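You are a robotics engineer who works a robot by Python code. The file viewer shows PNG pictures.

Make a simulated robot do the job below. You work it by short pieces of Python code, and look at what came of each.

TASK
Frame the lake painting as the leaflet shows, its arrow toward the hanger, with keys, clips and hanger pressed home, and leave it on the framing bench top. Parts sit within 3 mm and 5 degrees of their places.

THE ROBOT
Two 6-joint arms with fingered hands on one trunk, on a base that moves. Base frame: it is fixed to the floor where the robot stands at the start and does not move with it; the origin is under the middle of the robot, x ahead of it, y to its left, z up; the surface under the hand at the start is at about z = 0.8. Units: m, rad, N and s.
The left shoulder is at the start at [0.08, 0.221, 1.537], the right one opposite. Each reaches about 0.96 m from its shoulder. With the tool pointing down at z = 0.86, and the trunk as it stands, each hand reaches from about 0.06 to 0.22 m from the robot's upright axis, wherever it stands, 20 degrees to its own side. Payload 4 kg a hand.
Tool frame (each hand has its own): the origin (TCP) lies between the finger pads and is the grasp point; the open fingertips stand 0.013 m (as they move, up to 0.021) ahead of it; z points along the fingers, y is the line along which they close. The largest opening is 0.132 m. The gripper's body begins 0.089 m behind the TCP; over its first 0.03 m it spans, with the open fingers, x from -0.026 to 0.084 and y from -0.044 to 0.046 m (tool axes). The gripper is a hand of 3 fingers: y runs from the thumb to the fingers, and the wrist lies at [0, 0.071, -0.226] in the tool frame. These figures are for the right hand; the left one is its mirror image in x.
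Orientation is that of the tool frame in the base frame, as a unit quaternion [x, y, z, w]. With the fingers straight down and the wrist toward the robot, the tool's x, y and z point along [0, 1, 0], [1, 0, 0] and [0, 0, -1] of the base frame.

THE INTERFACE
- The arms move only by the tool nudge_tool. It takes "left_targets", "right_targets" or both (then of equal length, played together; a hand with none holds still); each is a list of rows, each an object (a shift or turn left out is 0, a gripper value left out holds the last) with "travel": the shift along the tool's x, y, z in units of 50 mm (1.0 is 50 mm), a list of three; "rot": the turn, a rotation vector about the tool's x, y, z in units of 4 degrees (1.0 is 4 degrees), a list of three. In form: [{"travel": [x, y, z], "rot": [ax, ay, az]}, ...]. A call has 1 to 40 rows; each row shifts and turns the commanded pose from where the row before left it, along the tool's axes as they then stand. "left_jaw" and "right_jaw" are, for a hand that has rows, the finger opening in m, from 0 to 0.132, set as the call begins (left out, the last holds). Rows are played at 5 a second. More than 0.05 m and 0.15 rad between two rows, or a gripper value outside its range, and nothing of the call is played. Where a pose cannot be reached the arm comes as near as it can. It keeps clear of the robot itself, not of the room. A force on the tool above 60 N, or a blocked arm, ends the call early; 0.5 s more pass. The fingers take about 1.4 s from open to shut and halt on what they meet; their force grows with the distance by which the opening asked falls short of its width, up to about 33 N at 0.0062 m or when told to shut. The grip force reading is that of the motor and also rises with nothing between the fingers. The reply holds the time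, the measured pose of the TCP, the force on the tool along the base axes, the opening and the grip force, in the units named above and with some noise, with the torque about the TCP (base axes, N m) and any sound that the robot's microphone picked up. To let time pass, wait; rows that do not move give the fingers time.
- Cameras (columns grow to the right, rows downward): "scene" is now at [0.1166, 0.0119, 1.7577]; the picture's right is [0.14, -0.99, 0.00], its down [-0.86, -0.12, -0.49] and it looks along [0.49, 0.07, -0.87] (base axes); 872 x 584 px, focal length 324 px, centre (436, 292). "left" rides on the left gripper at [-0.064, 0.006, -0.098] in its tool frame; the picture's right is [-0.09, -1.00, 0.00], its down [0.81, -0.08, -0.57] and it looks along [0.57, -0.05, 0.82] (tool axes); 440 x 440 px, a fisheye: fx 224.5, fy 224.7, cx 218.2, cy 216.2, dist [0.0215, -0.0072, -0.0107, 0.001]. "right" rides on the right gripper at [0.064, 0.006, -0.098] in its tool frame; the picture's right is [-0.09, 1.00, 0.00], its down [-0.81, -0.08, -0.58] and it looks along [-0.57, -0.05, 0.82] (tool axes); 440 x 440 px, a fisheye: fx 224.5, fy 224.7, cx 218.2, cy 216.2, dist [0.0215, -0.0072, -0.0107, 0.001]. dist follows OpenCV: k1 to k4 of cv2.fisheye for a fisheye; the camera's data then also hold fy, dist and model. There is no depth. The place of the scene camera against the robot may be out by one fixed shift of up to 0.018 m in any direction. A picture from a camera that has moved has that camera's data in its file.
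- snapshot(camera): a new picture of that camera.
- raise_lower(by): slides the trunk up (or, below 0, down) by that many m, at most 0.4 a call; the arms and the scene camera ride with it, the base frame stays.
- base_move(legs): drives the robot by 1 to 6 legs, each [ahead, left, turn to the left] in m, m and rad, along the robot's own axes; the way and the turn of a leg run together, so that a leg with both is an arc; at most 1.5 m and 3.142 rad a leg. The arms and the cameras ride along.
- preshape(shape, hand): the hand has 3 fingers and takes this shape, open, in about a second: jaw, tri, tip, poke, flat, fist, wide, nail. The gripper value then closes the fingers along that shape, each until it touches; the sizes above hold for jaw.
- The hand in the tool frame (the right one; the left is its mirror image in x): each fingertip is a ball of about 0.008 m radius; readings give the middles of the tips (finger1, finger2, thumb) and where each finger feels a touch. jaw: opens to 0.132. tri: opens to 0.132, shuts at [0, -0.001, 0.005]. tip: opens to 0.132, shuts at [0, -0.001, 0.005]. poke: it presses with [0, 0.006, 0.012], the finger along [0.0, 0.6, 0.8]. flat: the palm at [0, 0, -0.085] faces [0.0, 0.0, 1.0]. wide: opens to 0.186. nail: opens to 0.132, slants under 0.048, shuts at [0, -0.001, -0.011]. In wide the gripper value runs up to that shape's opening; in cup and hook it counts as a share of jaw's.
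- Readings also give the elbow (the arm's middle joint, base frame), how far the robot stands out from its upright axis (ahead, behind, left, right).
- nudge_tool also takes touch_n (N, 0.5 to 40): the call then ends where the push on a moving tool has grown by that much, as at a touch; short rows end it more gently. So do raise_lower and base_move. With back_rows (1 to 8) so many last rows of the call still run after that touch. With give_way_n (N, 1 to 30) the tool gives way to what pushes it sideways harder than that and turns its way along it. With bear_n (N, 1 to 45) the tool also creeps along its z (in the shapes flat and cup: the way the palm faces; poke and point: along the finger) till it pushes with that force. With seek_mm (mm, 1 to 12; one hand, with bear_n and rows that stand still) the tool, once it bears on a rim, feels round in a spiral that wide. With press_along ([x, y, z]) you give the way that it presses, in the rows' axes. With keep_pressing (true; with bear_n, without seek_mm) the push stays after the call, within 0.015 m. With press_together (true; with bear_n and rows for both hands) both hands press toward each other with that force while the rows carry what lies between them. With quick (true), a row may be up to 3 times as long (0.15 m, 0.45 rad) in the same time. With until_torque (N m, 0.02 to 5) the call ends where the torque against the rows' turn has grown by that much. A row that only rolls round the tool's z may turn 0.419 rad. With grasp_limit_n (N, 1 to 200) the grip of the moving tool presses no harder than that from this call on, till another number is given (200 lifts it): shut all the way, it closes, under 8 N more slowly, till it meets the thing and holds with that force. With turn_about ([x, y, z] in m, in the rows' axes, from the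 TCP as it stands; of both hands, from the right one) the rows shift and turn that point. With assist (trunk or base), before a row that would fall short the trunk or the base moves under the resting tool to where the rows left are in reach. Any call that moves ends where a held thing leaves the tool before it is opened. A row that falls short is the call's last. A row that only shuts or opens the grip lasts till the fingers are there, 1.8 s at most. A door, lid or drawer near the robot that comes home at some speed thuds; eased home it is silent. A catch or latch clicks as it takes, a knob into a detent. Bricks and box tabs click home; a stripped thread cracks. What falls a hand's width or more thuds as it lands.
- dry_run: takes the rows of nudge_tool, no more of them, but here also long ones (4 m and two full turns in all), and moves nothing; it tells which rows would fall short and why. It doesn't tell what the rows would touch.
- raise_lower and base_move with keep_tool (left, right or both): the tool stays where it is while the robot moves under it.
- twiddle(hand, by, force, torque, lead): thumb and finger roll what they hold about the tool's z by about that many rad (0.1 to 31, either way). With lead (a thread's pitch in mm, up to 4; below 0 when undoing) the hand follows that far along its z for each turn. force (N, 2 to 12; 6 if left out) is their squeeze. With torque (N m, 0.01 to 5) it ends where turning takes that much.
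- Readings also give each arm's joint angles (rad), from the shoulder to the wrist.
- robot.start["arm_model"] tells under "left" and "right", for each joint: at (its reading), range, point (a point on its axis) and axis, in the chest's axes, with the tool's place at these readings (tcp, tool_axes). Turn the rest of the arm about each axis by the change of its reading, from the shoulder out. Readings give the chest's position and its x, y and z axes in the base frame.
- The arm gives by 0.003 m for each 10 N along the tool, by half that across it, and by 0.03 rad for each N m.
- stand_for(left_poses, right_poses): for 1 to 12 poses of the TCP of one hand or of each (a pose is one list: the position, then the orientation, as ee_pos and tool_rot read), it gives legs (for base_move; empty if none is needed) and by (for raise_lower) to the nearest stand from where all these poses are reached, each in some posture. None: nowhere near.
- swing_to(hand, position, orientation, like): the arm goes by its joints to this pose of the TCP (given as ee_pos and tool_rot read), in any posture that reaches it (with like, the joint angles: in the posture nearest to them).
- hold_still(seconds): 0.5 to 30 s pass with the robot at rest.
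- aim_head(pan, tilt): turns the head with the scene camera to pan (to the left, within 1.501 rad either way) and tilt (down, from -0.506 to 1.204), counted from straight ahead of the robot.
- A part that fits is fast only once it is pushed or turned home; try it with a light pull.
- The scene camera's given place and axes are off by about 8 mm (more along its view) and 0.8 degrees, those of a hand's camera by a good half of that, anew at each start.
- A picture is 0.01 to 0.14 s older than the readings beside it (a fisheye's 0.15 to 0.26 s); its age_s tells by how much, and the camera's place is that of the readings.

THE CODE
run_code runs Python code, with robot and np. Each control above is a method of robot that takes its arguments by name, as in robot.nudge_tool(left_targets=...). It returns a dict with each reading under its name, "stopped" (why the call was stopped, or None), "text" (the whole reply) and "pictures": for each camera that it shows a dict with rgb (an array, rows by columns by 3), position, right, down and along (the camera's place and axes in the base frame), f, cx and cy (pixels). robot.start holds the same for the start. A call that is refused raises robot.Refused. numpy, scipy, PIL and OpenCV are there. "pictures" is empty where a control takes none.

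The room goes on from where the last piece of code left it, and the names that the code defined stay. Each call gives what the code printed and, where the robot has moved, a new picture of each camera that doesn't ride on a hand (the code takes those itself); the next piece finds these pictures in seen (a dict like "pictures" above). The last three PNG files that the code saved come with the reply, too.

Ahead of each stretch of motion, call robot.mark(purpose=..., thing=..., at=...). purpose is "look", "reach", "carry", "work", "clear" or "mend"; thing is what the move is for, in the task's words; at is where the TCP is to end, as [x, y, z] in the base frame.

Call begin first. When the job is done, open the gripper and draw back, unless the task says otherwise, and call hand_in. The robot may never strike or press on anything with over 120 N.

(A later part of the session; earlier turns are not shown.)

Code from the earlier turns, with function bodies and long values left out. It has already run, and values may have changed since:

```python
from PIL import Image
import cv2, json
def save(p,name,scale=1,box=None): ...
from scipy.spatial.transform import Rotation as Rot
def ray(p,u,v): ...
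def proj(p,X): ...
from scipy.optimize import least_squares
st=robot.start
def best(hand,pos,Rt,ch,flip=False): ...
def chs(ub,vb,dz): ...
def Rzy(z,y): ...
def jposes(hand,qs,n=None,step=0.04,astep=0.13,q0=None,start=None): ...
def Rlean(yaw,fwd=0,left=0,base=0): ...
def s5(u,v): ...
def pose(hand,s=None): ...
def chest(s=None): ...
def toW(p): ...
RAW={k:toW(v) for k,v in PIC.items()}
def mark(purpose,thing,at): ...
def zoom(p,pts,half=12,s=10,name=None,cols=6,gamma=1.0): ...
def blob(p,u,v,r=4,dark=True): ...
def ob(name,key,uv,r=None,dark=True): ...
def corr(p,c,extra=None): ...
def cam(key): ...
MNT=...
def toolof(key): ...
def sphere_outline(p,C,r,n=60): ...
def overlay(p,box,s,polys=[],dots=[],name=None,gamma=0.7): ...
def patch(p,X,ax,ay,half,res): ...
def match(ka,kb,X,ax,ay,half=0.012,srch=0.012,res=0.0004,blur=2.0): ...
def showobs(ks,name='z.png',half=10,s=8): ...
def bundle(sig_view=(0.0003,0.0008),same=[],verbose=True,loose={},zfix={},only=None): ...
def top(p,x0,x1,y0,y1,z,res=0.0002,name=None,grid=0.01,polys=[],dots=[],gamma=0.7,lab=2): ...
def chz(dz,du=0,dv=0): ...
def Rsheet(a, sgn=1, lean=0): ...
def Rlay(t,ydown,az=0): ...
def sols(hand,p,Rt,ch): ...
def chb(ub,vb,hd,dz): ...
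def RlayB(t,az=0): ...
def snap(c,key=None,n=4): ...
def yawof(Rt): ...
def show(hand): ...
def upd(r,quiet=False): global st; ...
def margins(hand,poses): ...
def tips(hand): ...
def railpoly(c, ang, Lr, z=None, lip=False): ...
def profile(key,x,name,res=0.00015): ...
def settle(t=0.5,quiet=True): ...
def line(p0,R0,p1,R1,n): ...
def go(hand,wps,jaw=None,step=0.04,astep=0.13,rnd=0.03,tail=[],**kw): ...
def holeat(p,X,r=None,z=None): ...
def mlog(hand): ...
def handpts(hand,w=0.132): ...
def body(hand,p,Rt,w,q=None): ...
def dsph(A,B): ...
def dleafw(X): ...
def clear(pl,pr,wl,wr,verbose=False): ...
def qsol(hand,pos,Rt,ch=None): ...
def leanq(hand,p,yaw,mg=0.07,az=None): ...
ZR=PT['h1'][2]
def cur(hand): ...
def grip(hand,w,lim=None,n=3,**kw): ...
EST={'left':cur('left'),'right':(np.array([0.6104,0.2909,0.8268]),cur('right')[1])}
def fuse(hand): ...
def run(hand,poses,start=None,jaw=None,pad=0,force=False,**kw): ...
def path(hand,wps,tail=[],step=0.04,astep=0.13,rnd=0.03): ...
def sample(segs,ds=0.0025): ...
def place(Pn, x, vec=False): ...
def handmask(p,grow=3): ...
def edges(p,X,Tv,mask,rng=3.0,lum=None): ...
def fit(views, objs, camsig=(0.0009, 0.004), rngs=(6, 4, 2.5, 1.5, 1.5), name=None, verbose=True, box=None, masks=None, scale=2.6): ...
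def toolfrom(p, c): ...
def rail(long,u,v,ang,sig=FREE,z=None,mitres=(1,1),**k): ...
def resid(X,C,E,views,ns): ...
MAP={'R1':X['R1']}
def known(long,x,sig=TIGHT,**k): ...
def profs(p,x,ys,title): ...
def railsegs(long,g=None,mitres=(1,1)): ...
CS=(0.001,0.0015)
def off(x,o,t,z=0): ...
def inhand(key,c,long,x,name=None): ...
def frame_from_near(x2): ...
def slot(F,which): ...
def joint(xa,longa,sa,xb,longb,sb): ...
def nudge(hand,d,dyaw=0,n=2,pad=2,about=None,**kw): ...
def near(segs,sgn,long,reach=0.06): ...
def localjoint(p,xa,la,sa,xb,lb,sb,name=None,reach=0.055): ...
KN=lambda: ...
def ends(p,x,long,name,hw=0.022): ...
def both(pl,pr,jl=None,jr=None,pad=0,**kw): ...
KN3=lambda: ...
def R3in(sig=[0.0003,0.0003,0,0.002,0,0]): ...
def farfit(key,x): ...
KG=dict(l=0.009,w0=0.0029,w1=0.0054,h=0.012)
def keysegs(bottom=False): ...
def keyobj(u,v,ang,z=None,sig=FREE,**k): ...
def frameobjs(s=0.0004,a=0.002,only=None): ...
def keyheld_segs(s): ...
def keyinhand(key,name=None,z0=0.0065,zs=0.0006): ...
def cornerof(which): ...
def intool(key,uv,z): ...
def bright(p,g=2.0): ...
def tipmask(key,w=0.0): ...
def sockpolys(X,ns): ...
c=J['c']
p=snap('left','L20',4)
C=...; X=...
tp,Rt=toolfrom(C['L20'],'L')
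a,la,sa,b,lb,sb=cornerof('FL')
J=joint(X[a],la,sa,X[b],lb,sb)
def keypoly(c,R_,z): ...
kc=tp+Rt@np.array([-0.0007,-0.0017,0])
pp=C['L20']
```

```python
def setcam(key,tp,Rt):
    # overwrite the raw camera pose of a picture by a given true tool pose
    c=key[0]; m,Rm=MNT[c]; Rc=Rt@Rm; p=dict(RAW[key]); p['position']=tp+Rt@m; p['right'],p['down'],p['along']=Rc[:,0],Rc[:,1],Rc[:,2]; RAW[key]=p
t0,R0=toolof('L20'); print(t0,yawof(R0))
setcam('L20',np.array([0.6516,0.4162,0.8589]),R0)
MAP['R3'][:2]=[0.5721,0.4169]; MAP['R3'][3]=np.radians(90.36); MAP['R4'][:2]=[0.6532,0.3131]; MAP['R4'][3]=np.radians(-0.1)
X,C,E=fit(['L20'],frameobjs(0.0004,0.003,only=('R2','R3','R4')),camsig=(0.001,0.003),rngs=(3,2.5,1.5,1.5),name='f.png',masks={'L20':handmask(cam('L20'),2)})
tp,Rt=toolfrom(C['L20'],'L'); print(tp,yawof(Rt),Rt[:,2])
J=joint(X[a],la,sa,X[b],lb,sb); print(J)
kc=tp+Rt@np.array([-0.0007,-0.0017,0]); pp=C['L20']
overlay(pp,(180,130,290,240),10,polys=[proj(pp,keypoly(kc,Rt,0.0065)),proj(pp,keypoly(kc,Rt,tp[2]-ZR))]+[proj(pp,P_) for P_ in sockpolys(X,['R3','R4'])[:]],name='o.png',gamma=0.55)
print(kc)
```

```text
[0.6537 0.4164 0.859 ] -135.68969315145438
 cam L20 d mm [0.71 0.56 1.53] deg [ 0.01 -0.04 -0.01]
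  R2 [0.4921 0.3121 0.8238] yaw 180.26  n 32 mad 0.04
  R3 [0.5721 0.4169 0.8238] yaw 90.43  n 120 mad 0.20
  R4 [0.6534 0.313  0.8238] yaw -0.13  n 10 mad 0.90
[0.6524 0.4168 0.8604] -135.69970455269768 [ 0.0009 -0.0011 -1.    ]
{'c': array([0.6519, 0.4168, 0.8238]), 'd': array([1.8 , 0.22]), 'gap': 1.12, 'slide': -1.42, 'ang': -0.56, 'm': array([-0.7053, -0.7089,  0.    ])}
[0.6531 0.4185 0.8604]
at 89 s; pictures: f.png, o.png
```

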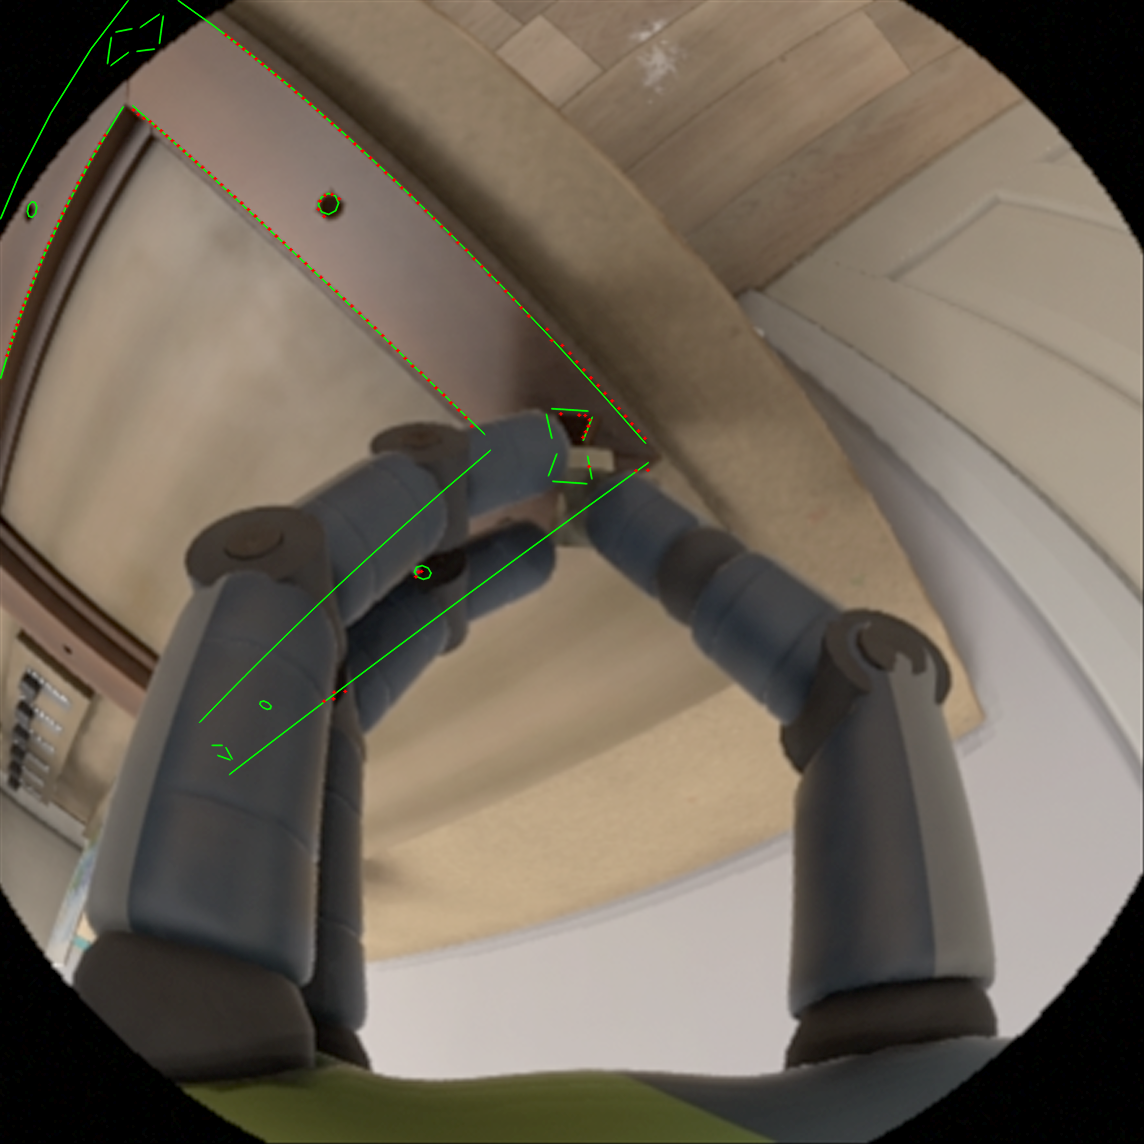

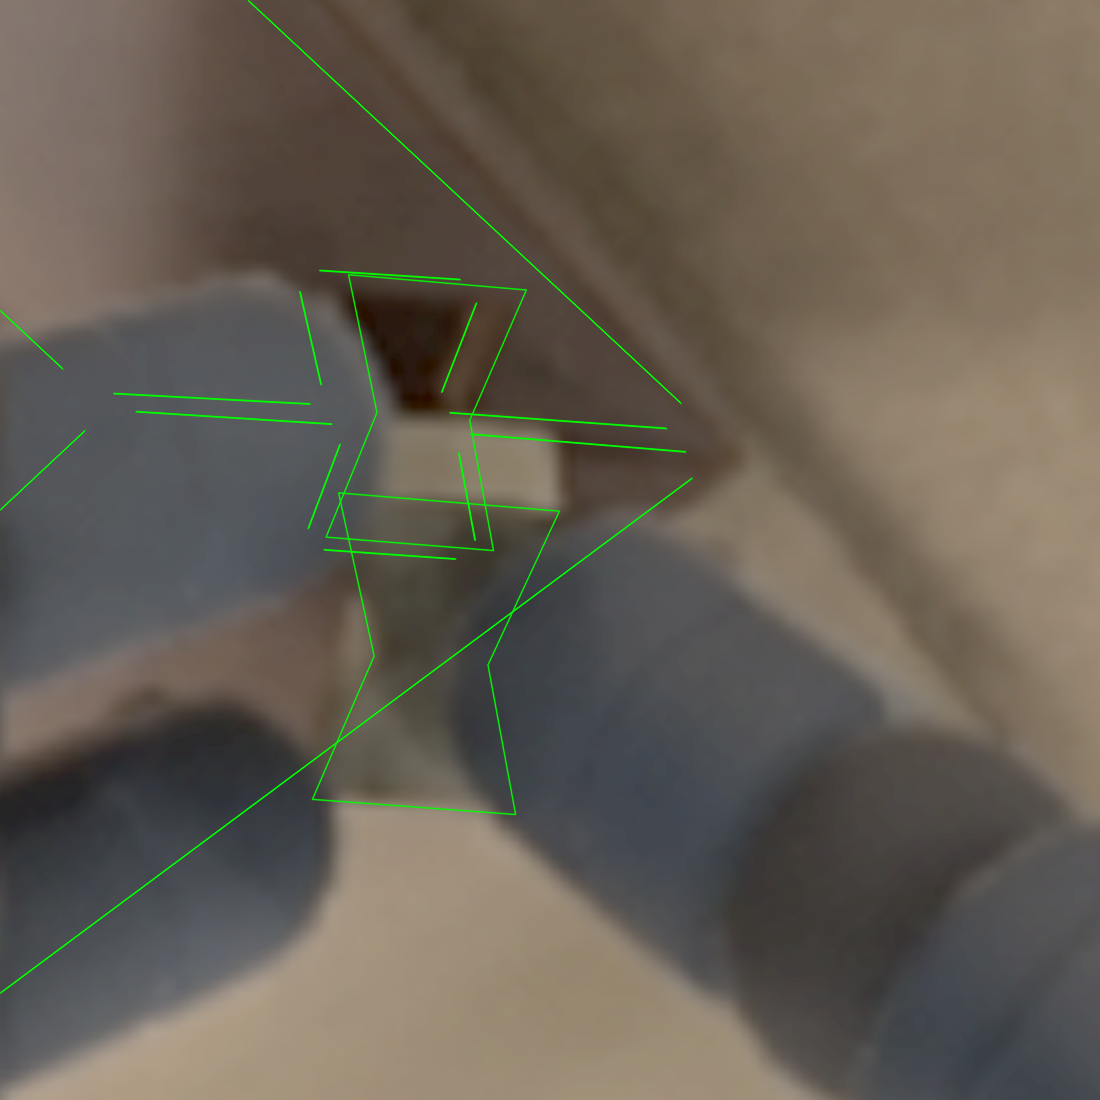

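```python
EST['left']=(np.array([0.6516,0.4162,0.8592]),EST['left'][1])
mark('carry','key',[0.6511,0.4152,0.839])
r=nudge('left',(-0.5,-1.05,-14),dyaw=0.6,n=4,pad=2)
p=snap('left','L21',4)
def seekey(key,kx,ky,ztop,zs,name='o.png',box=(180,130,290,240),yaw=0):
    tp,Rt=toolof(key); pp=cam(key); kc=tp+Rt@np.array([kx,ky,0]); Rk=Rt@Rot.from_euler('z',yaw,degrees=True).as_matrix()
    a=overlay(pp,box,7,polys=[proj(pp,keypoly(kc,Rk,z)) for z in [ztop]+list(zs)],gamma=0.55); b=overlay(pp,box,7,gamma=0.55)
    Image.fromarray(np.hstack([a,b])).save(name)
seekey('L21',-0.0007,-0.0017,0.0065,[0.0215])
```

```text
t 90.8 stopped None rows 6 margin 0.695
  | left_touch: [[-0.0088, 0.0035, 0.0081], [0.0088, 0.0051, 0.0077], [0.0005, -0.0038, 0.0064]]
left pos [0.6514 0.4154 0.8445] yaw -135.39 z [-0.0018 -0.0036 -1.    ] F [-0.6  0.3  0.4] T [-0.   -0.03 -0.02] w 0.0012 g 4.5 q [-0.15  0.02  1.49 -0.6  -1.13 -2.06]
   fused [0.6519 0.4151 0.8443] err mm [ 0.8 -0.1 -0.9] deg [-0.03  0.14 -0.27]
at 91 s; pictures: scene, o.png
```

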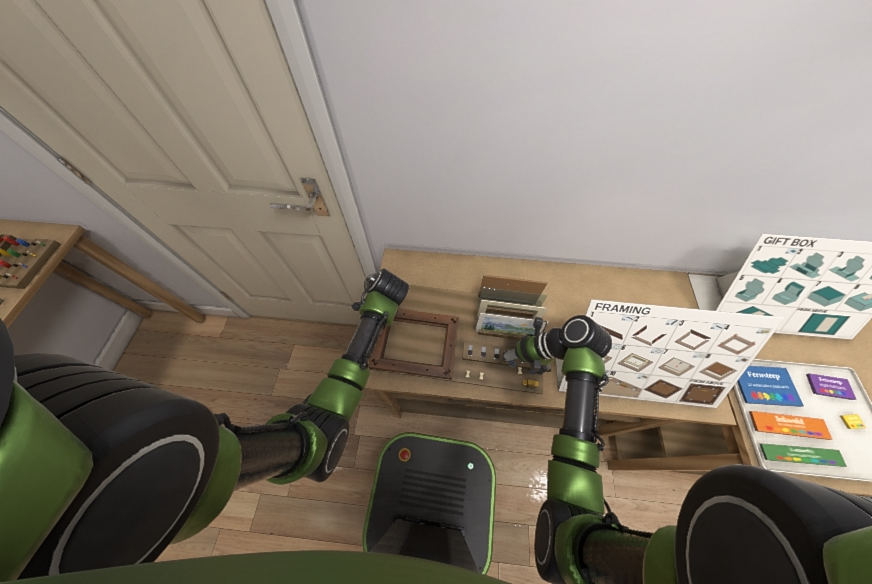

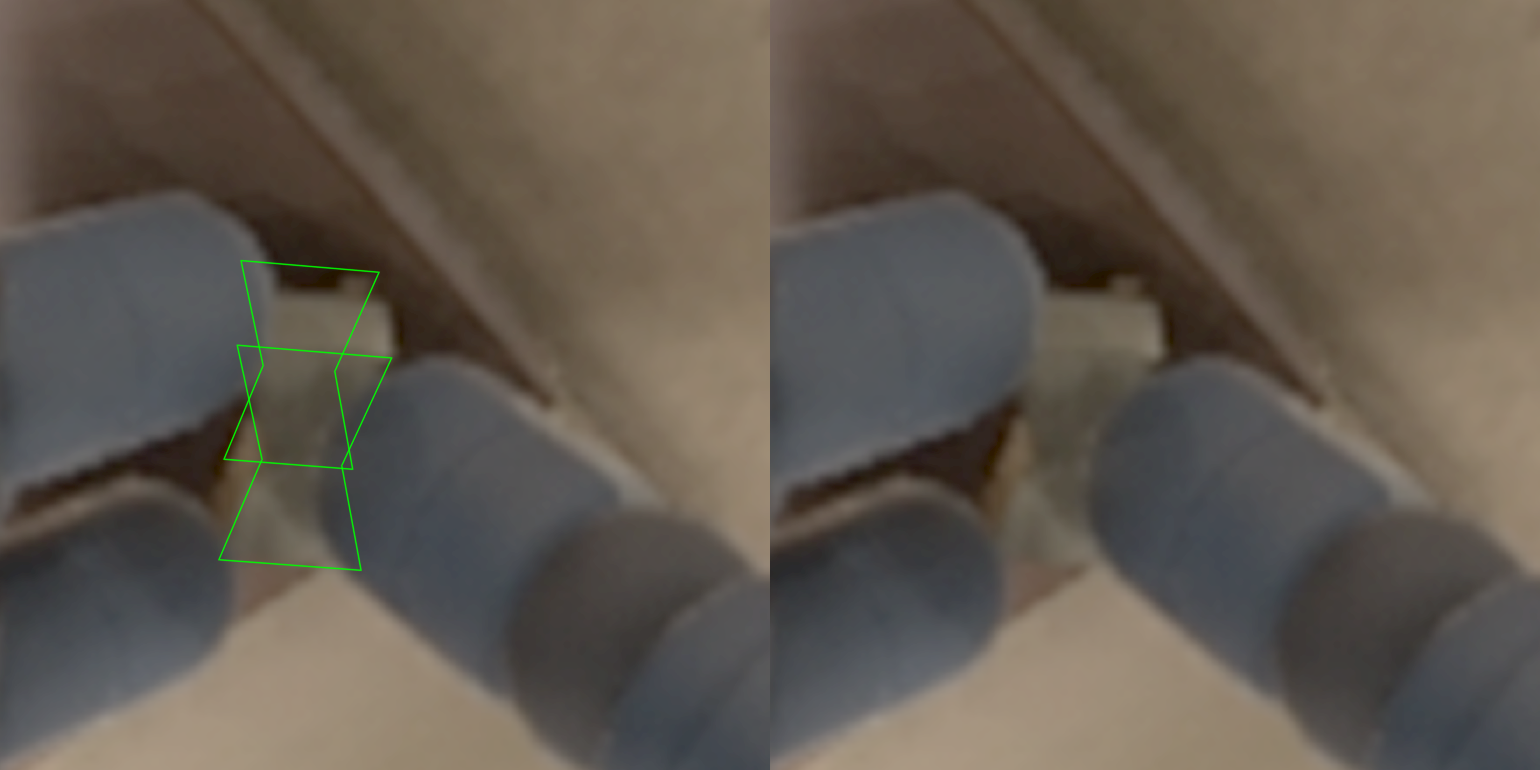

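```python
p0,R0=EST['left']; p1=p0+np.array([-0.45,-0.45,-1.0])*1e-3; p2=p1+[0,0,-0.0055]
r=run('left',line(p0,R0,p1,R0,1)+line(p1,R0,p2,R0,6),pad=2,touch_n=3)
p=snap('left','L22',4)
seekey('L22',-0.0007,-0.0017,0.0065,[0.0150])
print(st['text'])
```

```text
t 92.5 stopped stopped in row 6 (left hand): the force on the tool changed by as much as was asked; the commanded pose now lies on the row's line, as far along as the tool got rows 9 margin 0.67
  | left_touch: [[-0.009, 0.0046, 0.0053], [0.0086, 0.0049, 0.0061], [-0.0001, -0.0048, 0.007]]
  | stopped in row 6 (left hand): the force on the tool changed by as much as was asked; the commanded pose now lies on the row's line, as far along as the tool got
left pos [0.6507 0.4139 0.8414] yaw -135.39 z [-0.0018 -0.0036 -1.    ] F [0.5 0.  0. ] T [-0.02 -0.01  0.  ] w 0.0022 g 3.7 q [-0.15  0.02  1.48 -0.61 -1.12 -2.05]
   fused [0.6506 0.4138 0.8419] err mm [-0.1 -0.8  3.3] deg [ 0.    0.01 -0.01]
time: 92.5
left_ee_pos: [0.5988, 0.4859, 0.8414]
left_tool_rot: [0.943, -0.332, 0.0, 0.002]
left_wrist_force: [0.5, 0.1, 0.0]
left_torque: [-0.02, -0.01, 0.0]
left_width: 0.0022
left_finger_force: 3.7
left_shape: tip
left_fingertips: [[-0.0126, 0.0096, 0.0051], [0.0119, 0.01, 0.0062], [-0.0006, -0.0108, 0.0049]]
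left_touch: [[-0.009, 0.0046, 0.0053], [0.0086, 0.0049, 0.0061], [-0.0001, -0.0048, 0.007]]
left_joint angles: [-0.148, 0.024, 0.0, 1.484, -0.607, -1.124, -2.051]
left_elbow: [0.2166, 0.4448, 1.1289]
right_ee_pos: [0.5217, 0.07, 0.8844]
right_tool_rot: [0.998, 0.057, -0.002, -0.001]
right_wrist_force: [0.5, 0.3, 0.3]
right_torque: [-0.01, 0.03, 0.0]
right_width: 0.0335
right_finger_force: 0.0
right_shape: jaw
right_fingertips: [[0.012, 0.0255, 0.0055], [-0.0134, 0.0249, 0.005], [0.0003, -0.026, 0.0044]]
right_joint angles: [0.131, -0.187, 0.0, 1.824, 0.702, -1.709, 1.515]
right_elbow: [0.1853, 0.0085, 1.1285]
left joints allow a turn about the tool's z of: [0.698, -1.745]
trunk travel left (down, up): [-0.754, 0.086]
robot x, y, heading: [0.1135, 0.2177, 0.114]
stands out: [0.56, 0.29, 0.302, 0.318]
chest position: [0.1151, 0.2171, 1.5014]
chest axes: [[0.9936, 0.1128, -0.0017], [-0.1128, 0.9936, 0.0001], [0.0017, 0.0001, 1.0]]
head pan, tilt: [0.138, 1.052]
stopped in row 6 (left hand): the force on the tool changed by as much as was asked; the commanded pose now lies on the row's line, as far along as the tool got
at 93 s; pictures: scene, o.png
```

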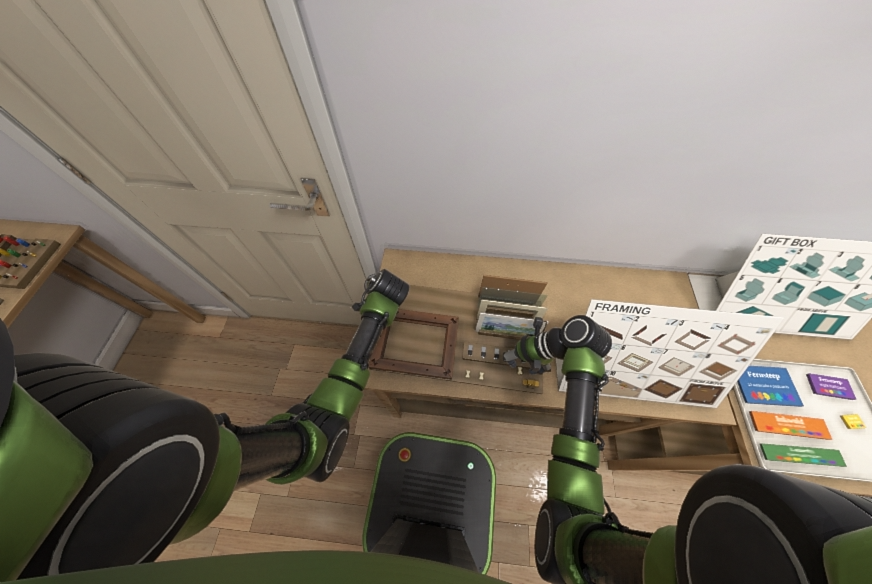

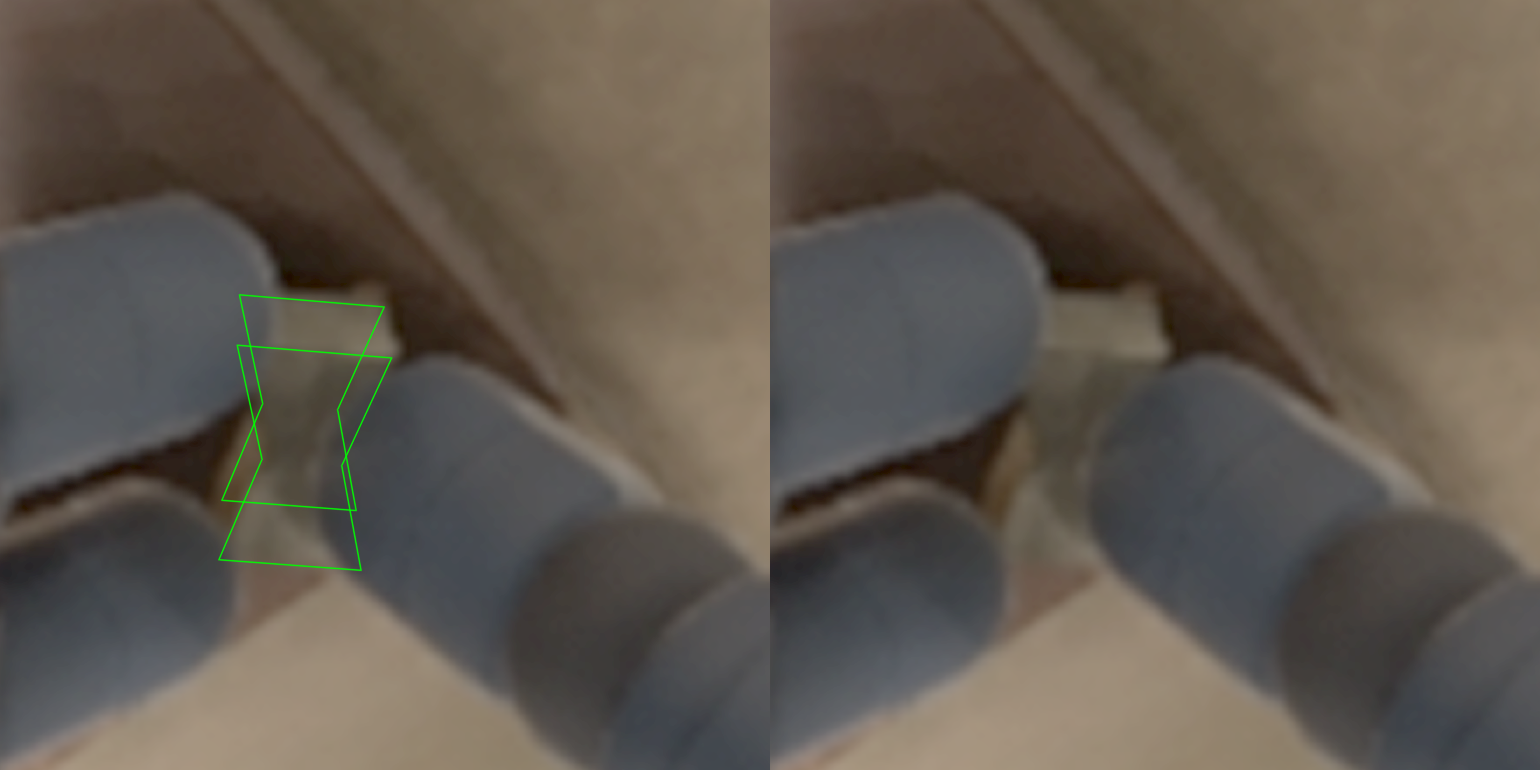

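```python
p=snap('left','L22',12)
def enh(key,box,s,lo=10,hi=130,g=0.8):
    p=cam(key); x0,y0,x1,y1=box; M=np.array([[1/s,0,x0],[0,1/s,y0]])
    t=cv2.warpAffine(p['rgb'].astype(np.float32),M,(int((x1-x0)*s),int((y1-y0)*s)),flags=cv2.INTER_LANCZOS4|cv2.WARP_INVERSE_MAP)
    return (255*np.clip((t-lo)/(hi-lo),0,1)**g).astype(np.uint8)
Image.fromarray(np.hstack([enh('L21',(200,155,260,225),13,0,90),enh('L22',(200,155,260,225),13,0,90)])).save('o.png')
save(cam('L22'),'L22.png',2.5)
```

```text
at 93 s; pictures: o.png, L22.png
```

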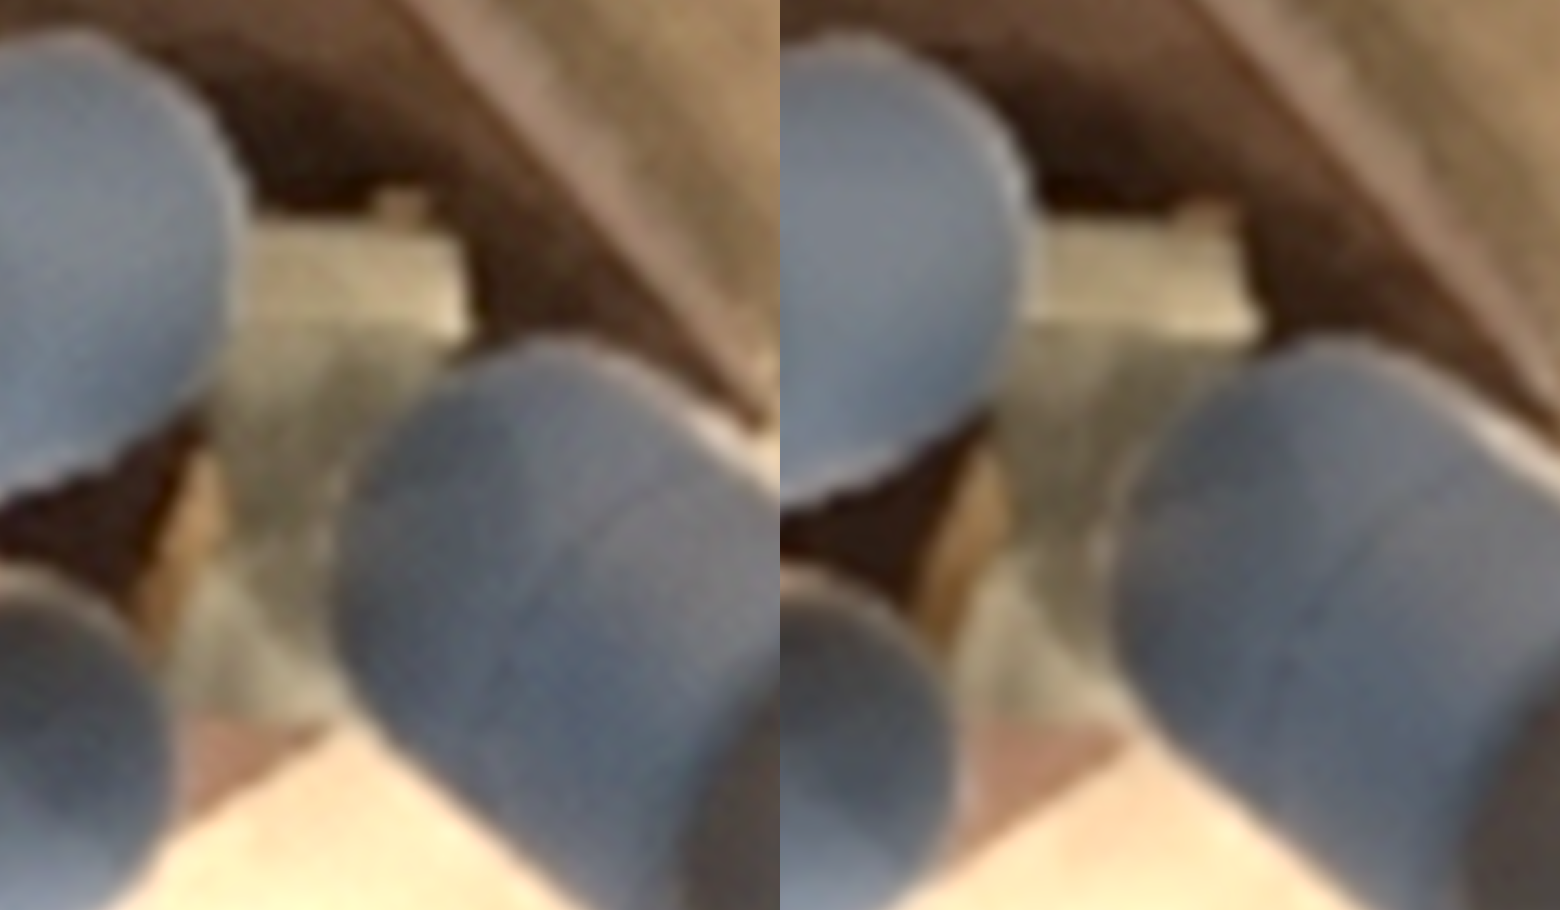

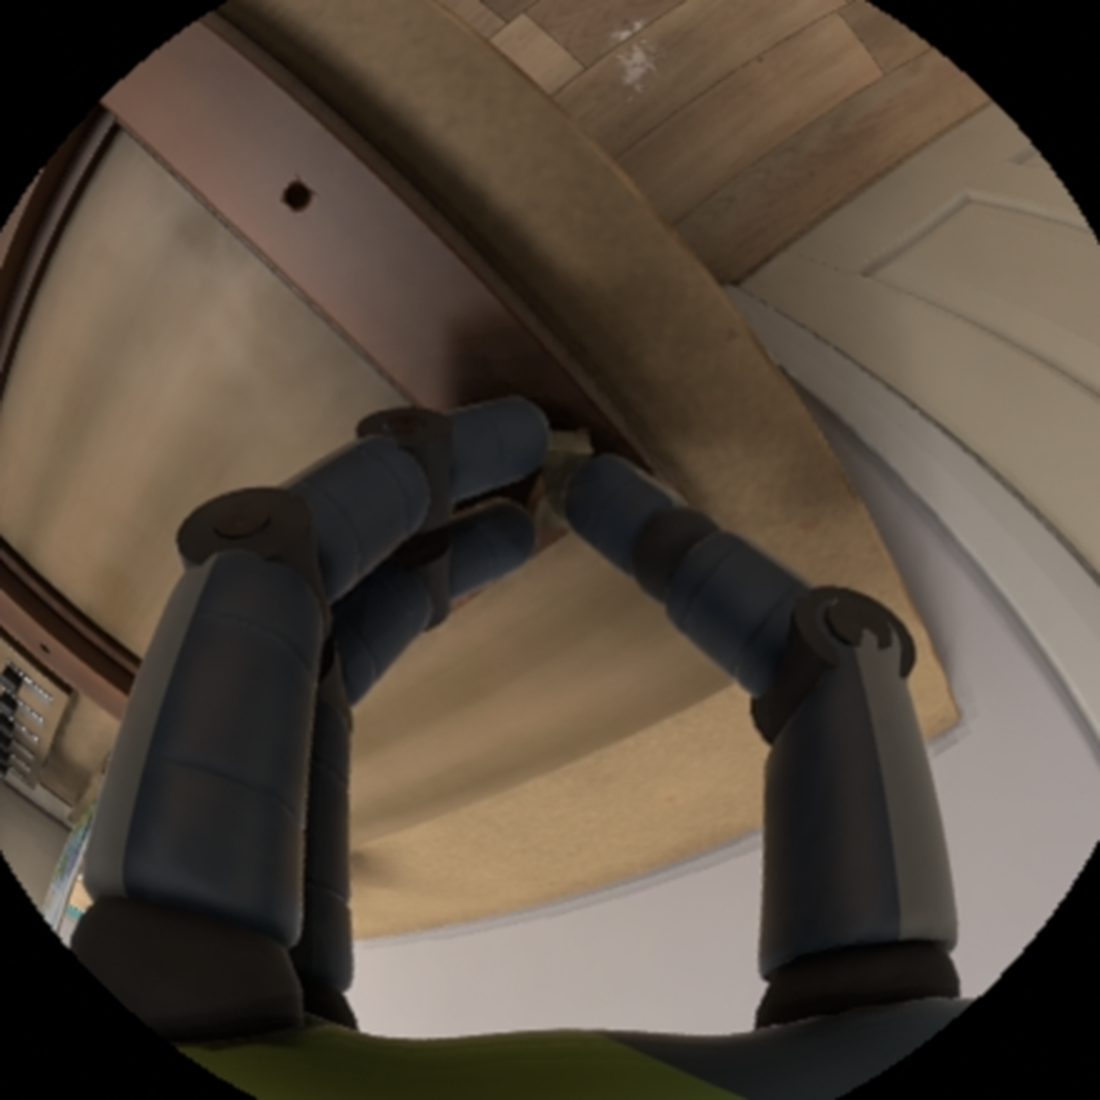

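```python
print([k for k in RAW if k[0]=='L'][-12:])
for k in ['L16','L17','L18','L19','L20']:
    if k in RAW: t,R_=toolof(k); print(k,t,round(yawof(R_),1))
ims=[]
for k in ['L18','L19','L20']:
    im=top(cam(k),0.625,0.675,0.39,0.44,ZR,res=0.0001,grid=0.005,gamma=0.5,lab=2); ims.append(im)
Image.fromarray(np.hstack(ims)).save('o.png')
```

```text
['L11', 'L12', 'L13', 'L14', 'L15', 'L16', 'L17', 'L18', 'L19', 'L20', 'L21', 'L22']
L16 [0.7324 0.3435 0.8216] -126.6
L17 [0.7336 0.344  0.8259] -126.5
L18 [0.7331 0.3449 0.8436] -126.4
L19 [0.6537 0.4164 0.859 ] -135.7
L20 [0.6516 0.4162 0.8589] -135.7
at 93 s; pictures: o.png
```

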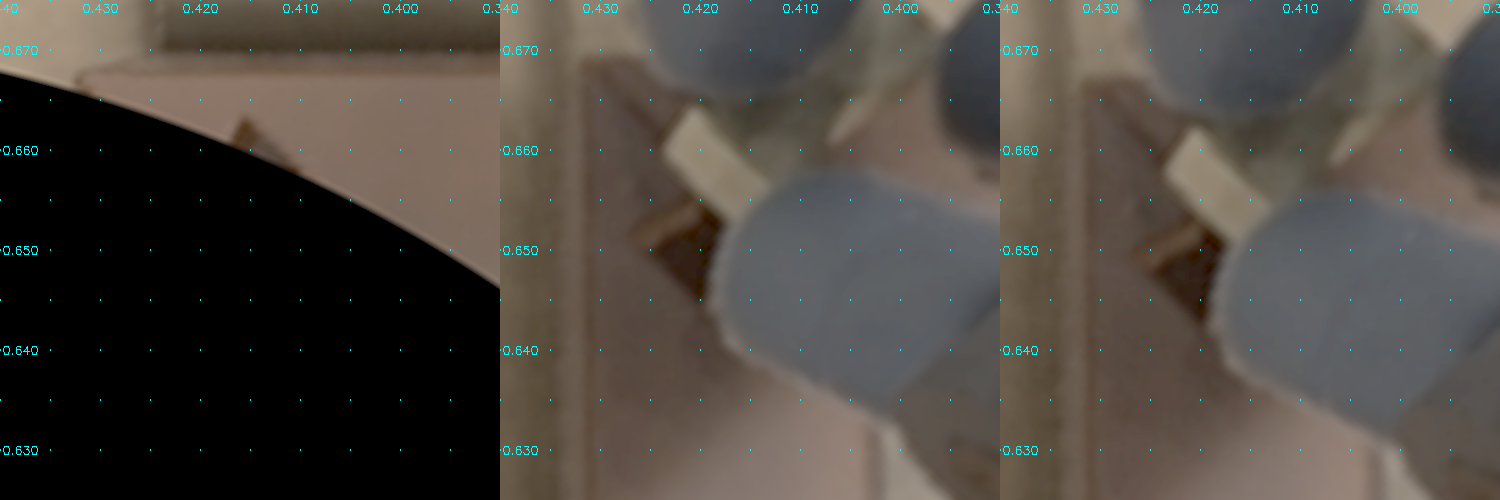

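```python
p0,R0=EST['left']; c=p0+R0@np.array([-0.0097,-0.0017,0]); Rz=Rot.from_euler('z',2.5,degrees=True).as_matrix()
p1=c+Rz@(p0-c)+R0@np.array([0.0,-0.0002,0]); R1=Rz@R0; p2=p1+[0,0,-0.0036]
r=run('left',line(p0,R0,p1,R1,2)+line(p1,R1,p2,R1,6),pad=2,touch_n=3.5)
p=snap('left','L23',8)
Image.fromarray(np.hstack([enh('L22',(200,155,260,225),13,0,90),enh('L23',(200,155,260,225),13,0,90)])).save('o.png')
print(st['left_mean force'],tips('left'))
```

```text
t 94.4 stopped stopped in row 7 (left hand): the force on the tool changed by as much as was asked; the commanded pose now lies on the row's line, as far along as the tool got rows 10 margin 0.66
  | left_touch: [[-0.0101, 0.0039, 0.0104], [0.0081, 0.0048, 0.0121], [0.0, -0.0027, 0.0095]]
  | stopped in row 7 (left hand): the force on the tool changed by as much as was asked; the commanded pose now lies on the row's line, as far along as the tool got
left pos [0.6519 0.4149 0.8423] yaw -133.07 z [-0.0045 -0.0001 -1.    ] F [0.4 0.5 1.6] T [ 0.02 -0.   -0.01] w 0.0014 g 3.6 q [-0.15  0.04  1.47 -0.62 -1.15 -2.01]
   fused [0.6526 0.4151 0.8416] err mm [1.5 0.8 3.4] deg [ 0.12  0.1  -0.15]
[-0.06, -0.38, -0.4] [[-0.0124  0.0077  0.0043]
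 [ 0.0114  0.0088  0.0057]
 [ 0.0004 -0.0082  0.004 ]]
at 94 s; pictures: scene, o.png
```

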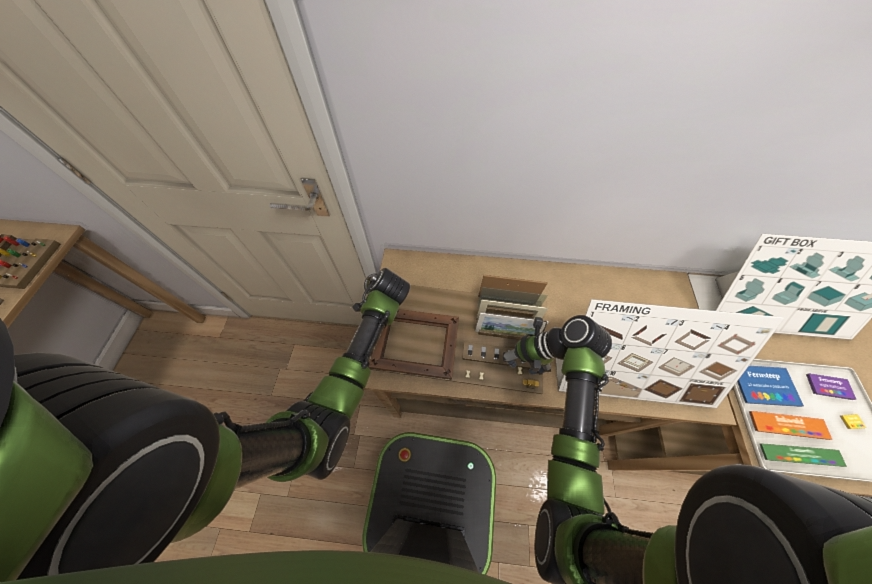

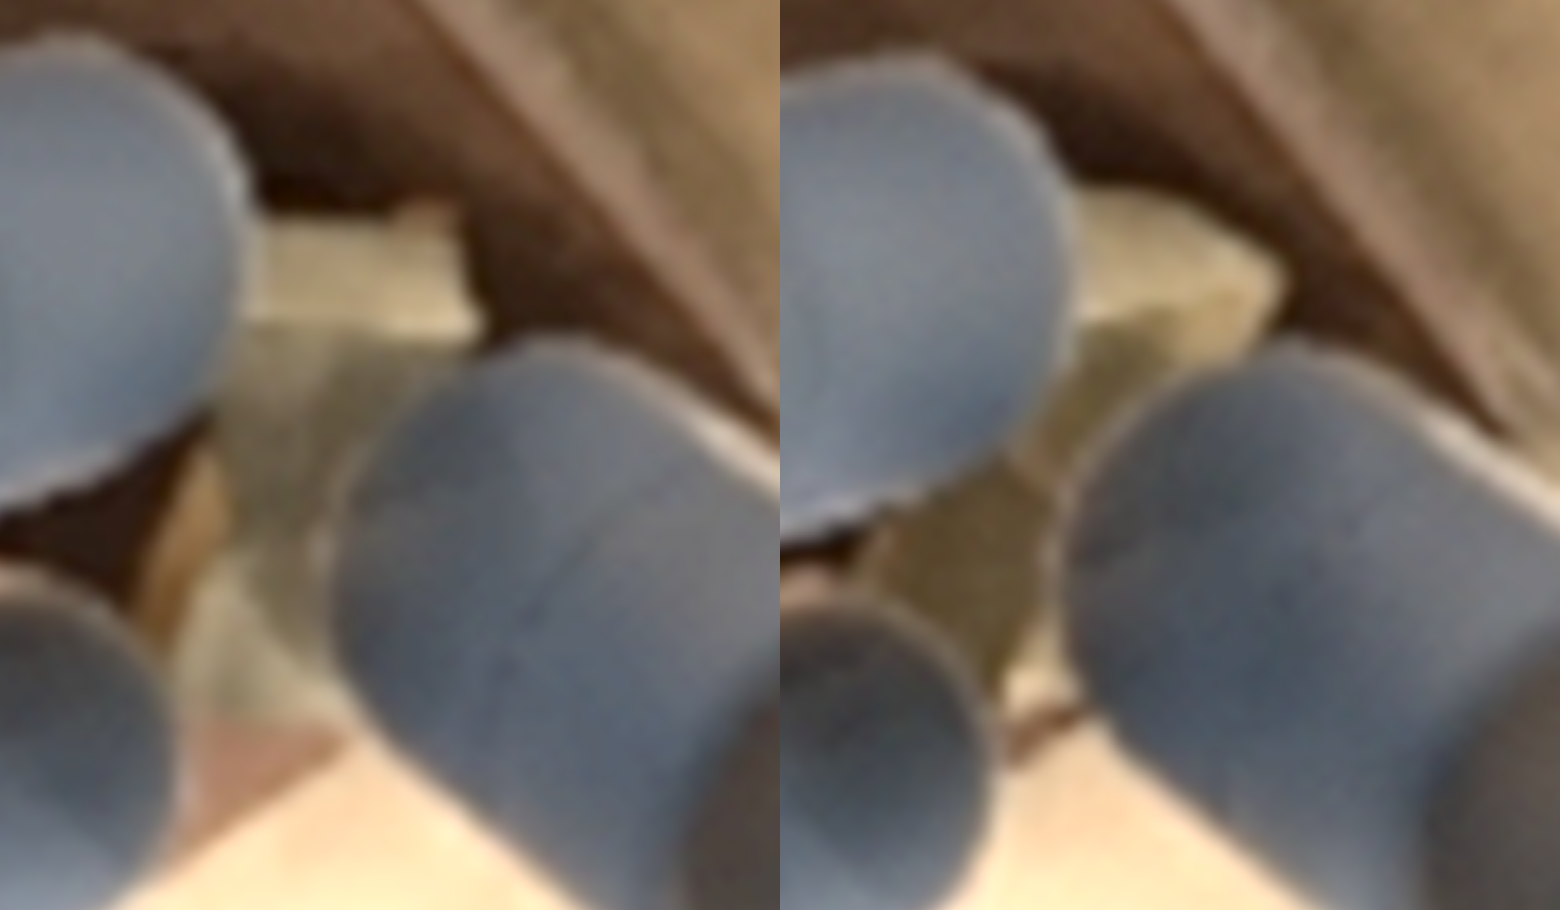

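```python
p=snap('left','L23',16)
Image.fromarray(enh('L23',(195,155,260,225),16,0,95)).save('o.png')
save(cam('L23'),'L23.png',2.5)
print(st['left_touch'],tips('left'))
```

```text
[[-0.0101, 0.0039, 0.0104], [0.0081, 0.0048, 0.0121], [0.0, -0.0027, 0.0095]] [[-0.0124  0.0077  0.0043]
 [ 0.0114  0.0088  0.0057]
 [ 0.0004 -0.0082  0.004 ]]
at 94 s; pictures: o.png, L23.png
```

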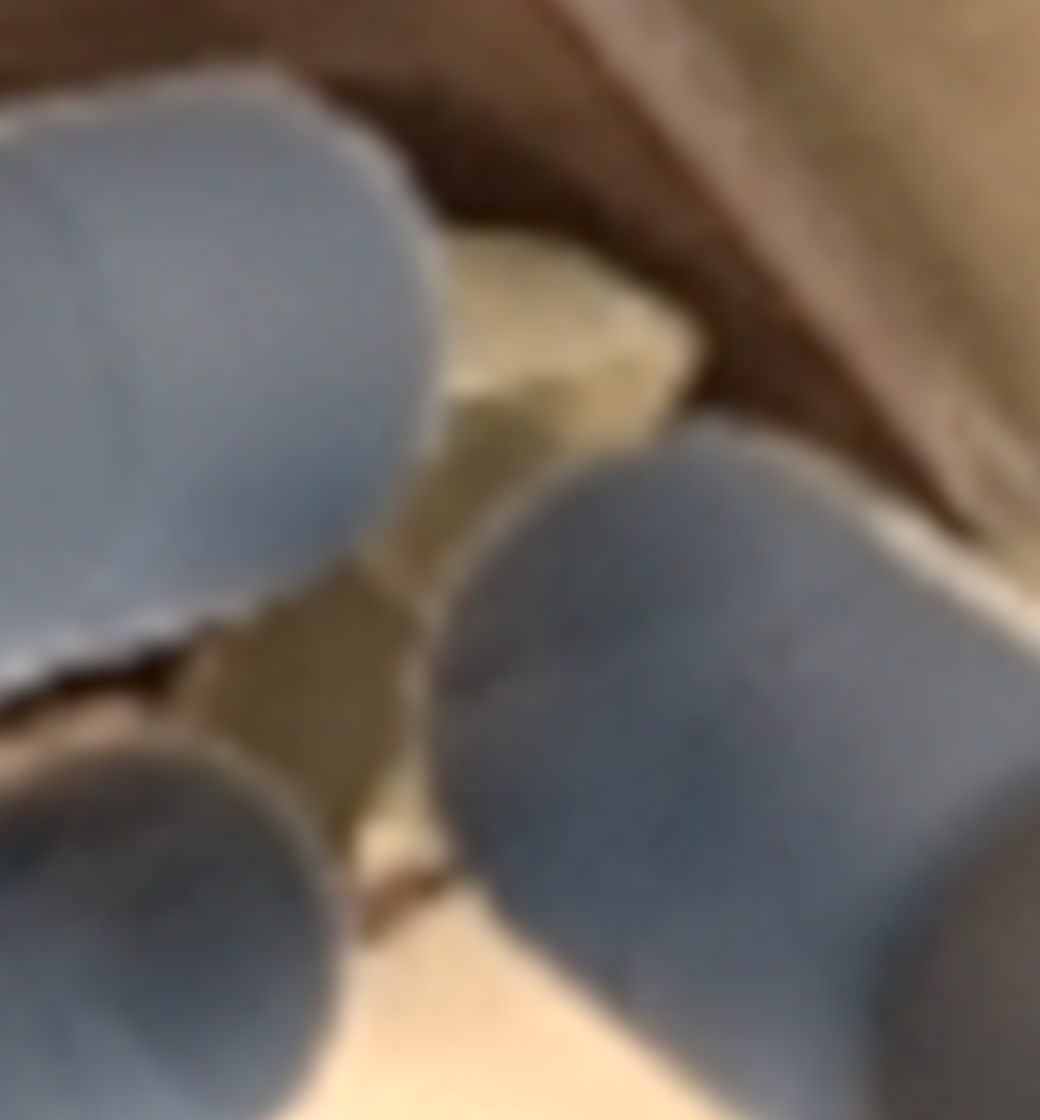

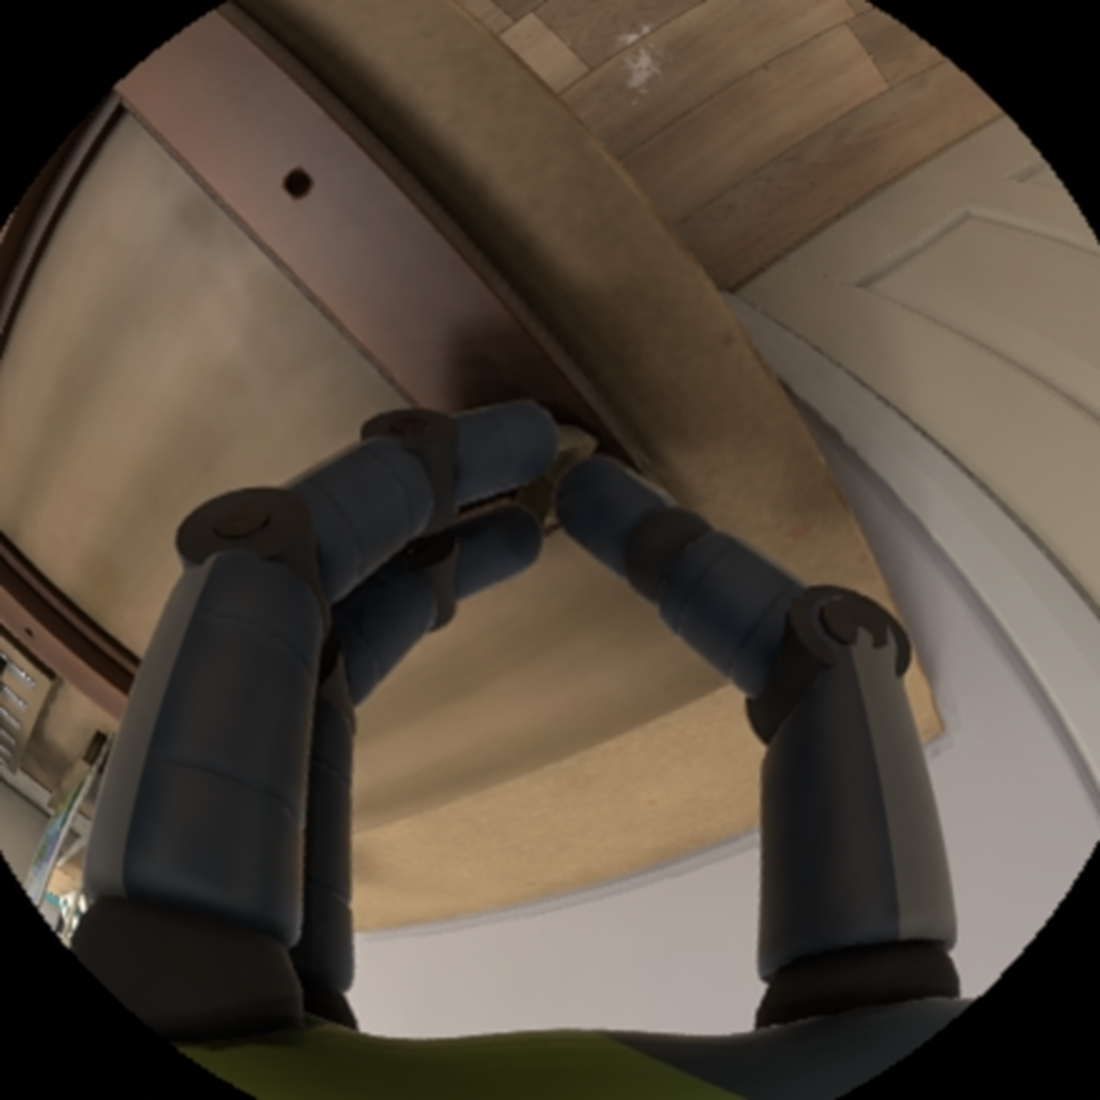

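```python
def keyverts():
    l,a_,b_=KG['l'],KG['w0'],KG['w1']; Pk=[(-l,-b_),(0,-a_),(l,-b_),(l,b_),(0,a_),(-l,b_)]
    return np.array([[x,y,z] for z in(-0.006,0.006) for x,y in Pk])   # 0-5 top, 6-11 foot (tool z down)
KV=keyverts(); KE=[(i,(i+1)%6) for i in range(6)]+[(6+i,6+(i+1)%6) for i in range(6)]+[(i,i+6) for i in range(6)]
def fitkey(key,box,s,pts,lines,x0,name='o.png',sig=(0.003,0.003,0.003,0.5,0.1,0.1)):
    tp,Rt=toolof(key); pp=cam(key)
    def uv(x): return (proj(pp,tp+(x[:3]+Rot.from_rotvec(x[3:]).apply(KV))@Rt.T)-box[:2])*s
    def f(x):
        U=uv(x); r=[]
        for i,q in pts: r+=list((U[i]-q)/8)
        for (i,j),qs in lines:
            d=(U[j]-U[i]); d/=np.linalg.norm(d)
            for q in qs: r.append(((q[0]-U[i][0])*d[1]-(q[1]-U[i][1])*d[0])/8)
        return np.r_[r,(x-x0)/np.array(sig)]
    sol=least_squares(f,np.array(x0,float),x_scale=[1e-3]*3+[0.1]*3); x=sol.x; sd=np.sqrt(np.diag(np.linalg.inv(sol.jac.T@sol.jac)))
    print('centre mm',(x[:3]*1e3).round(1),'rot deg',np.degrees(x[3:]).round(1),'sd',(sd[:3]*1e3).round(1),np.degrees(sd[3:]).round(1),'res',sol.fun.round(1))
    im=np.ascontiguousarray(enh(key,box,s,0,95)); U=uv(x)
    for i,j in KE: cv2.line(im,tuple(U[i].round().astype(int).tolist()),tuple(U[j].round().astype(int).tolist()),(0,255,0),1,cv2.LINE_AA)
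    Image.fromarray(im).save(name); return x
x=fitkey('L23',np.array((195,155,260,225)),16,[(0,(710,340))],[((0,5),[(450,400),(560,378)]),((0,6),[(570,245),(640,288)]),((4,10),[(362,560),(418,603)]),((4,3),[(405,690),(358,850)]),((10,9),[(175,690),(210,630)]),((2,3),[(365,890),(440,865)]),((0,1),[(665,420)])],np.array([-0.0007,-0.0008,0.0145,-0.7,0,0]))
print((x[:3]+Rot.from_rotvec(x[3:]).apply(KV)).round(4)*1e3)
```

```text
centre mm [-2.1 -0.9 12.2] rot deg [-29.5  -2.6  -0.1] sd [0.7 0.1 1.1] [1.5 1.5 1.3] res [-1.   0.9  0.9  0.7  0.6 -0.8  0.1 -1.1 -1.9 -0.1 -0.7  0.9  0.9  0.2 -0.8 -0.5 -0.  -0.8  0.4 -0.4 -0. ]
[[-10.9  -8.6   9.3]
 [ -1.9  -6.4   8.4]
 [  7.1  -8.5  10.1]
 [  7.2   0.9   4.7]
 [ -1.8  -1.3   5.6]
 [-10.8   0.8   4. ]
 [-11.4  -2.7  19.7]
 [ -2.4  -0.5  18.9]
 [  6.6  -2.6  20.5]
 [  6.7   6.8  15.2]
 [ -2.3   4.6  16. ]
 [-11.3   6.7  14.4]]
at 94 s; pictures: o.png
```

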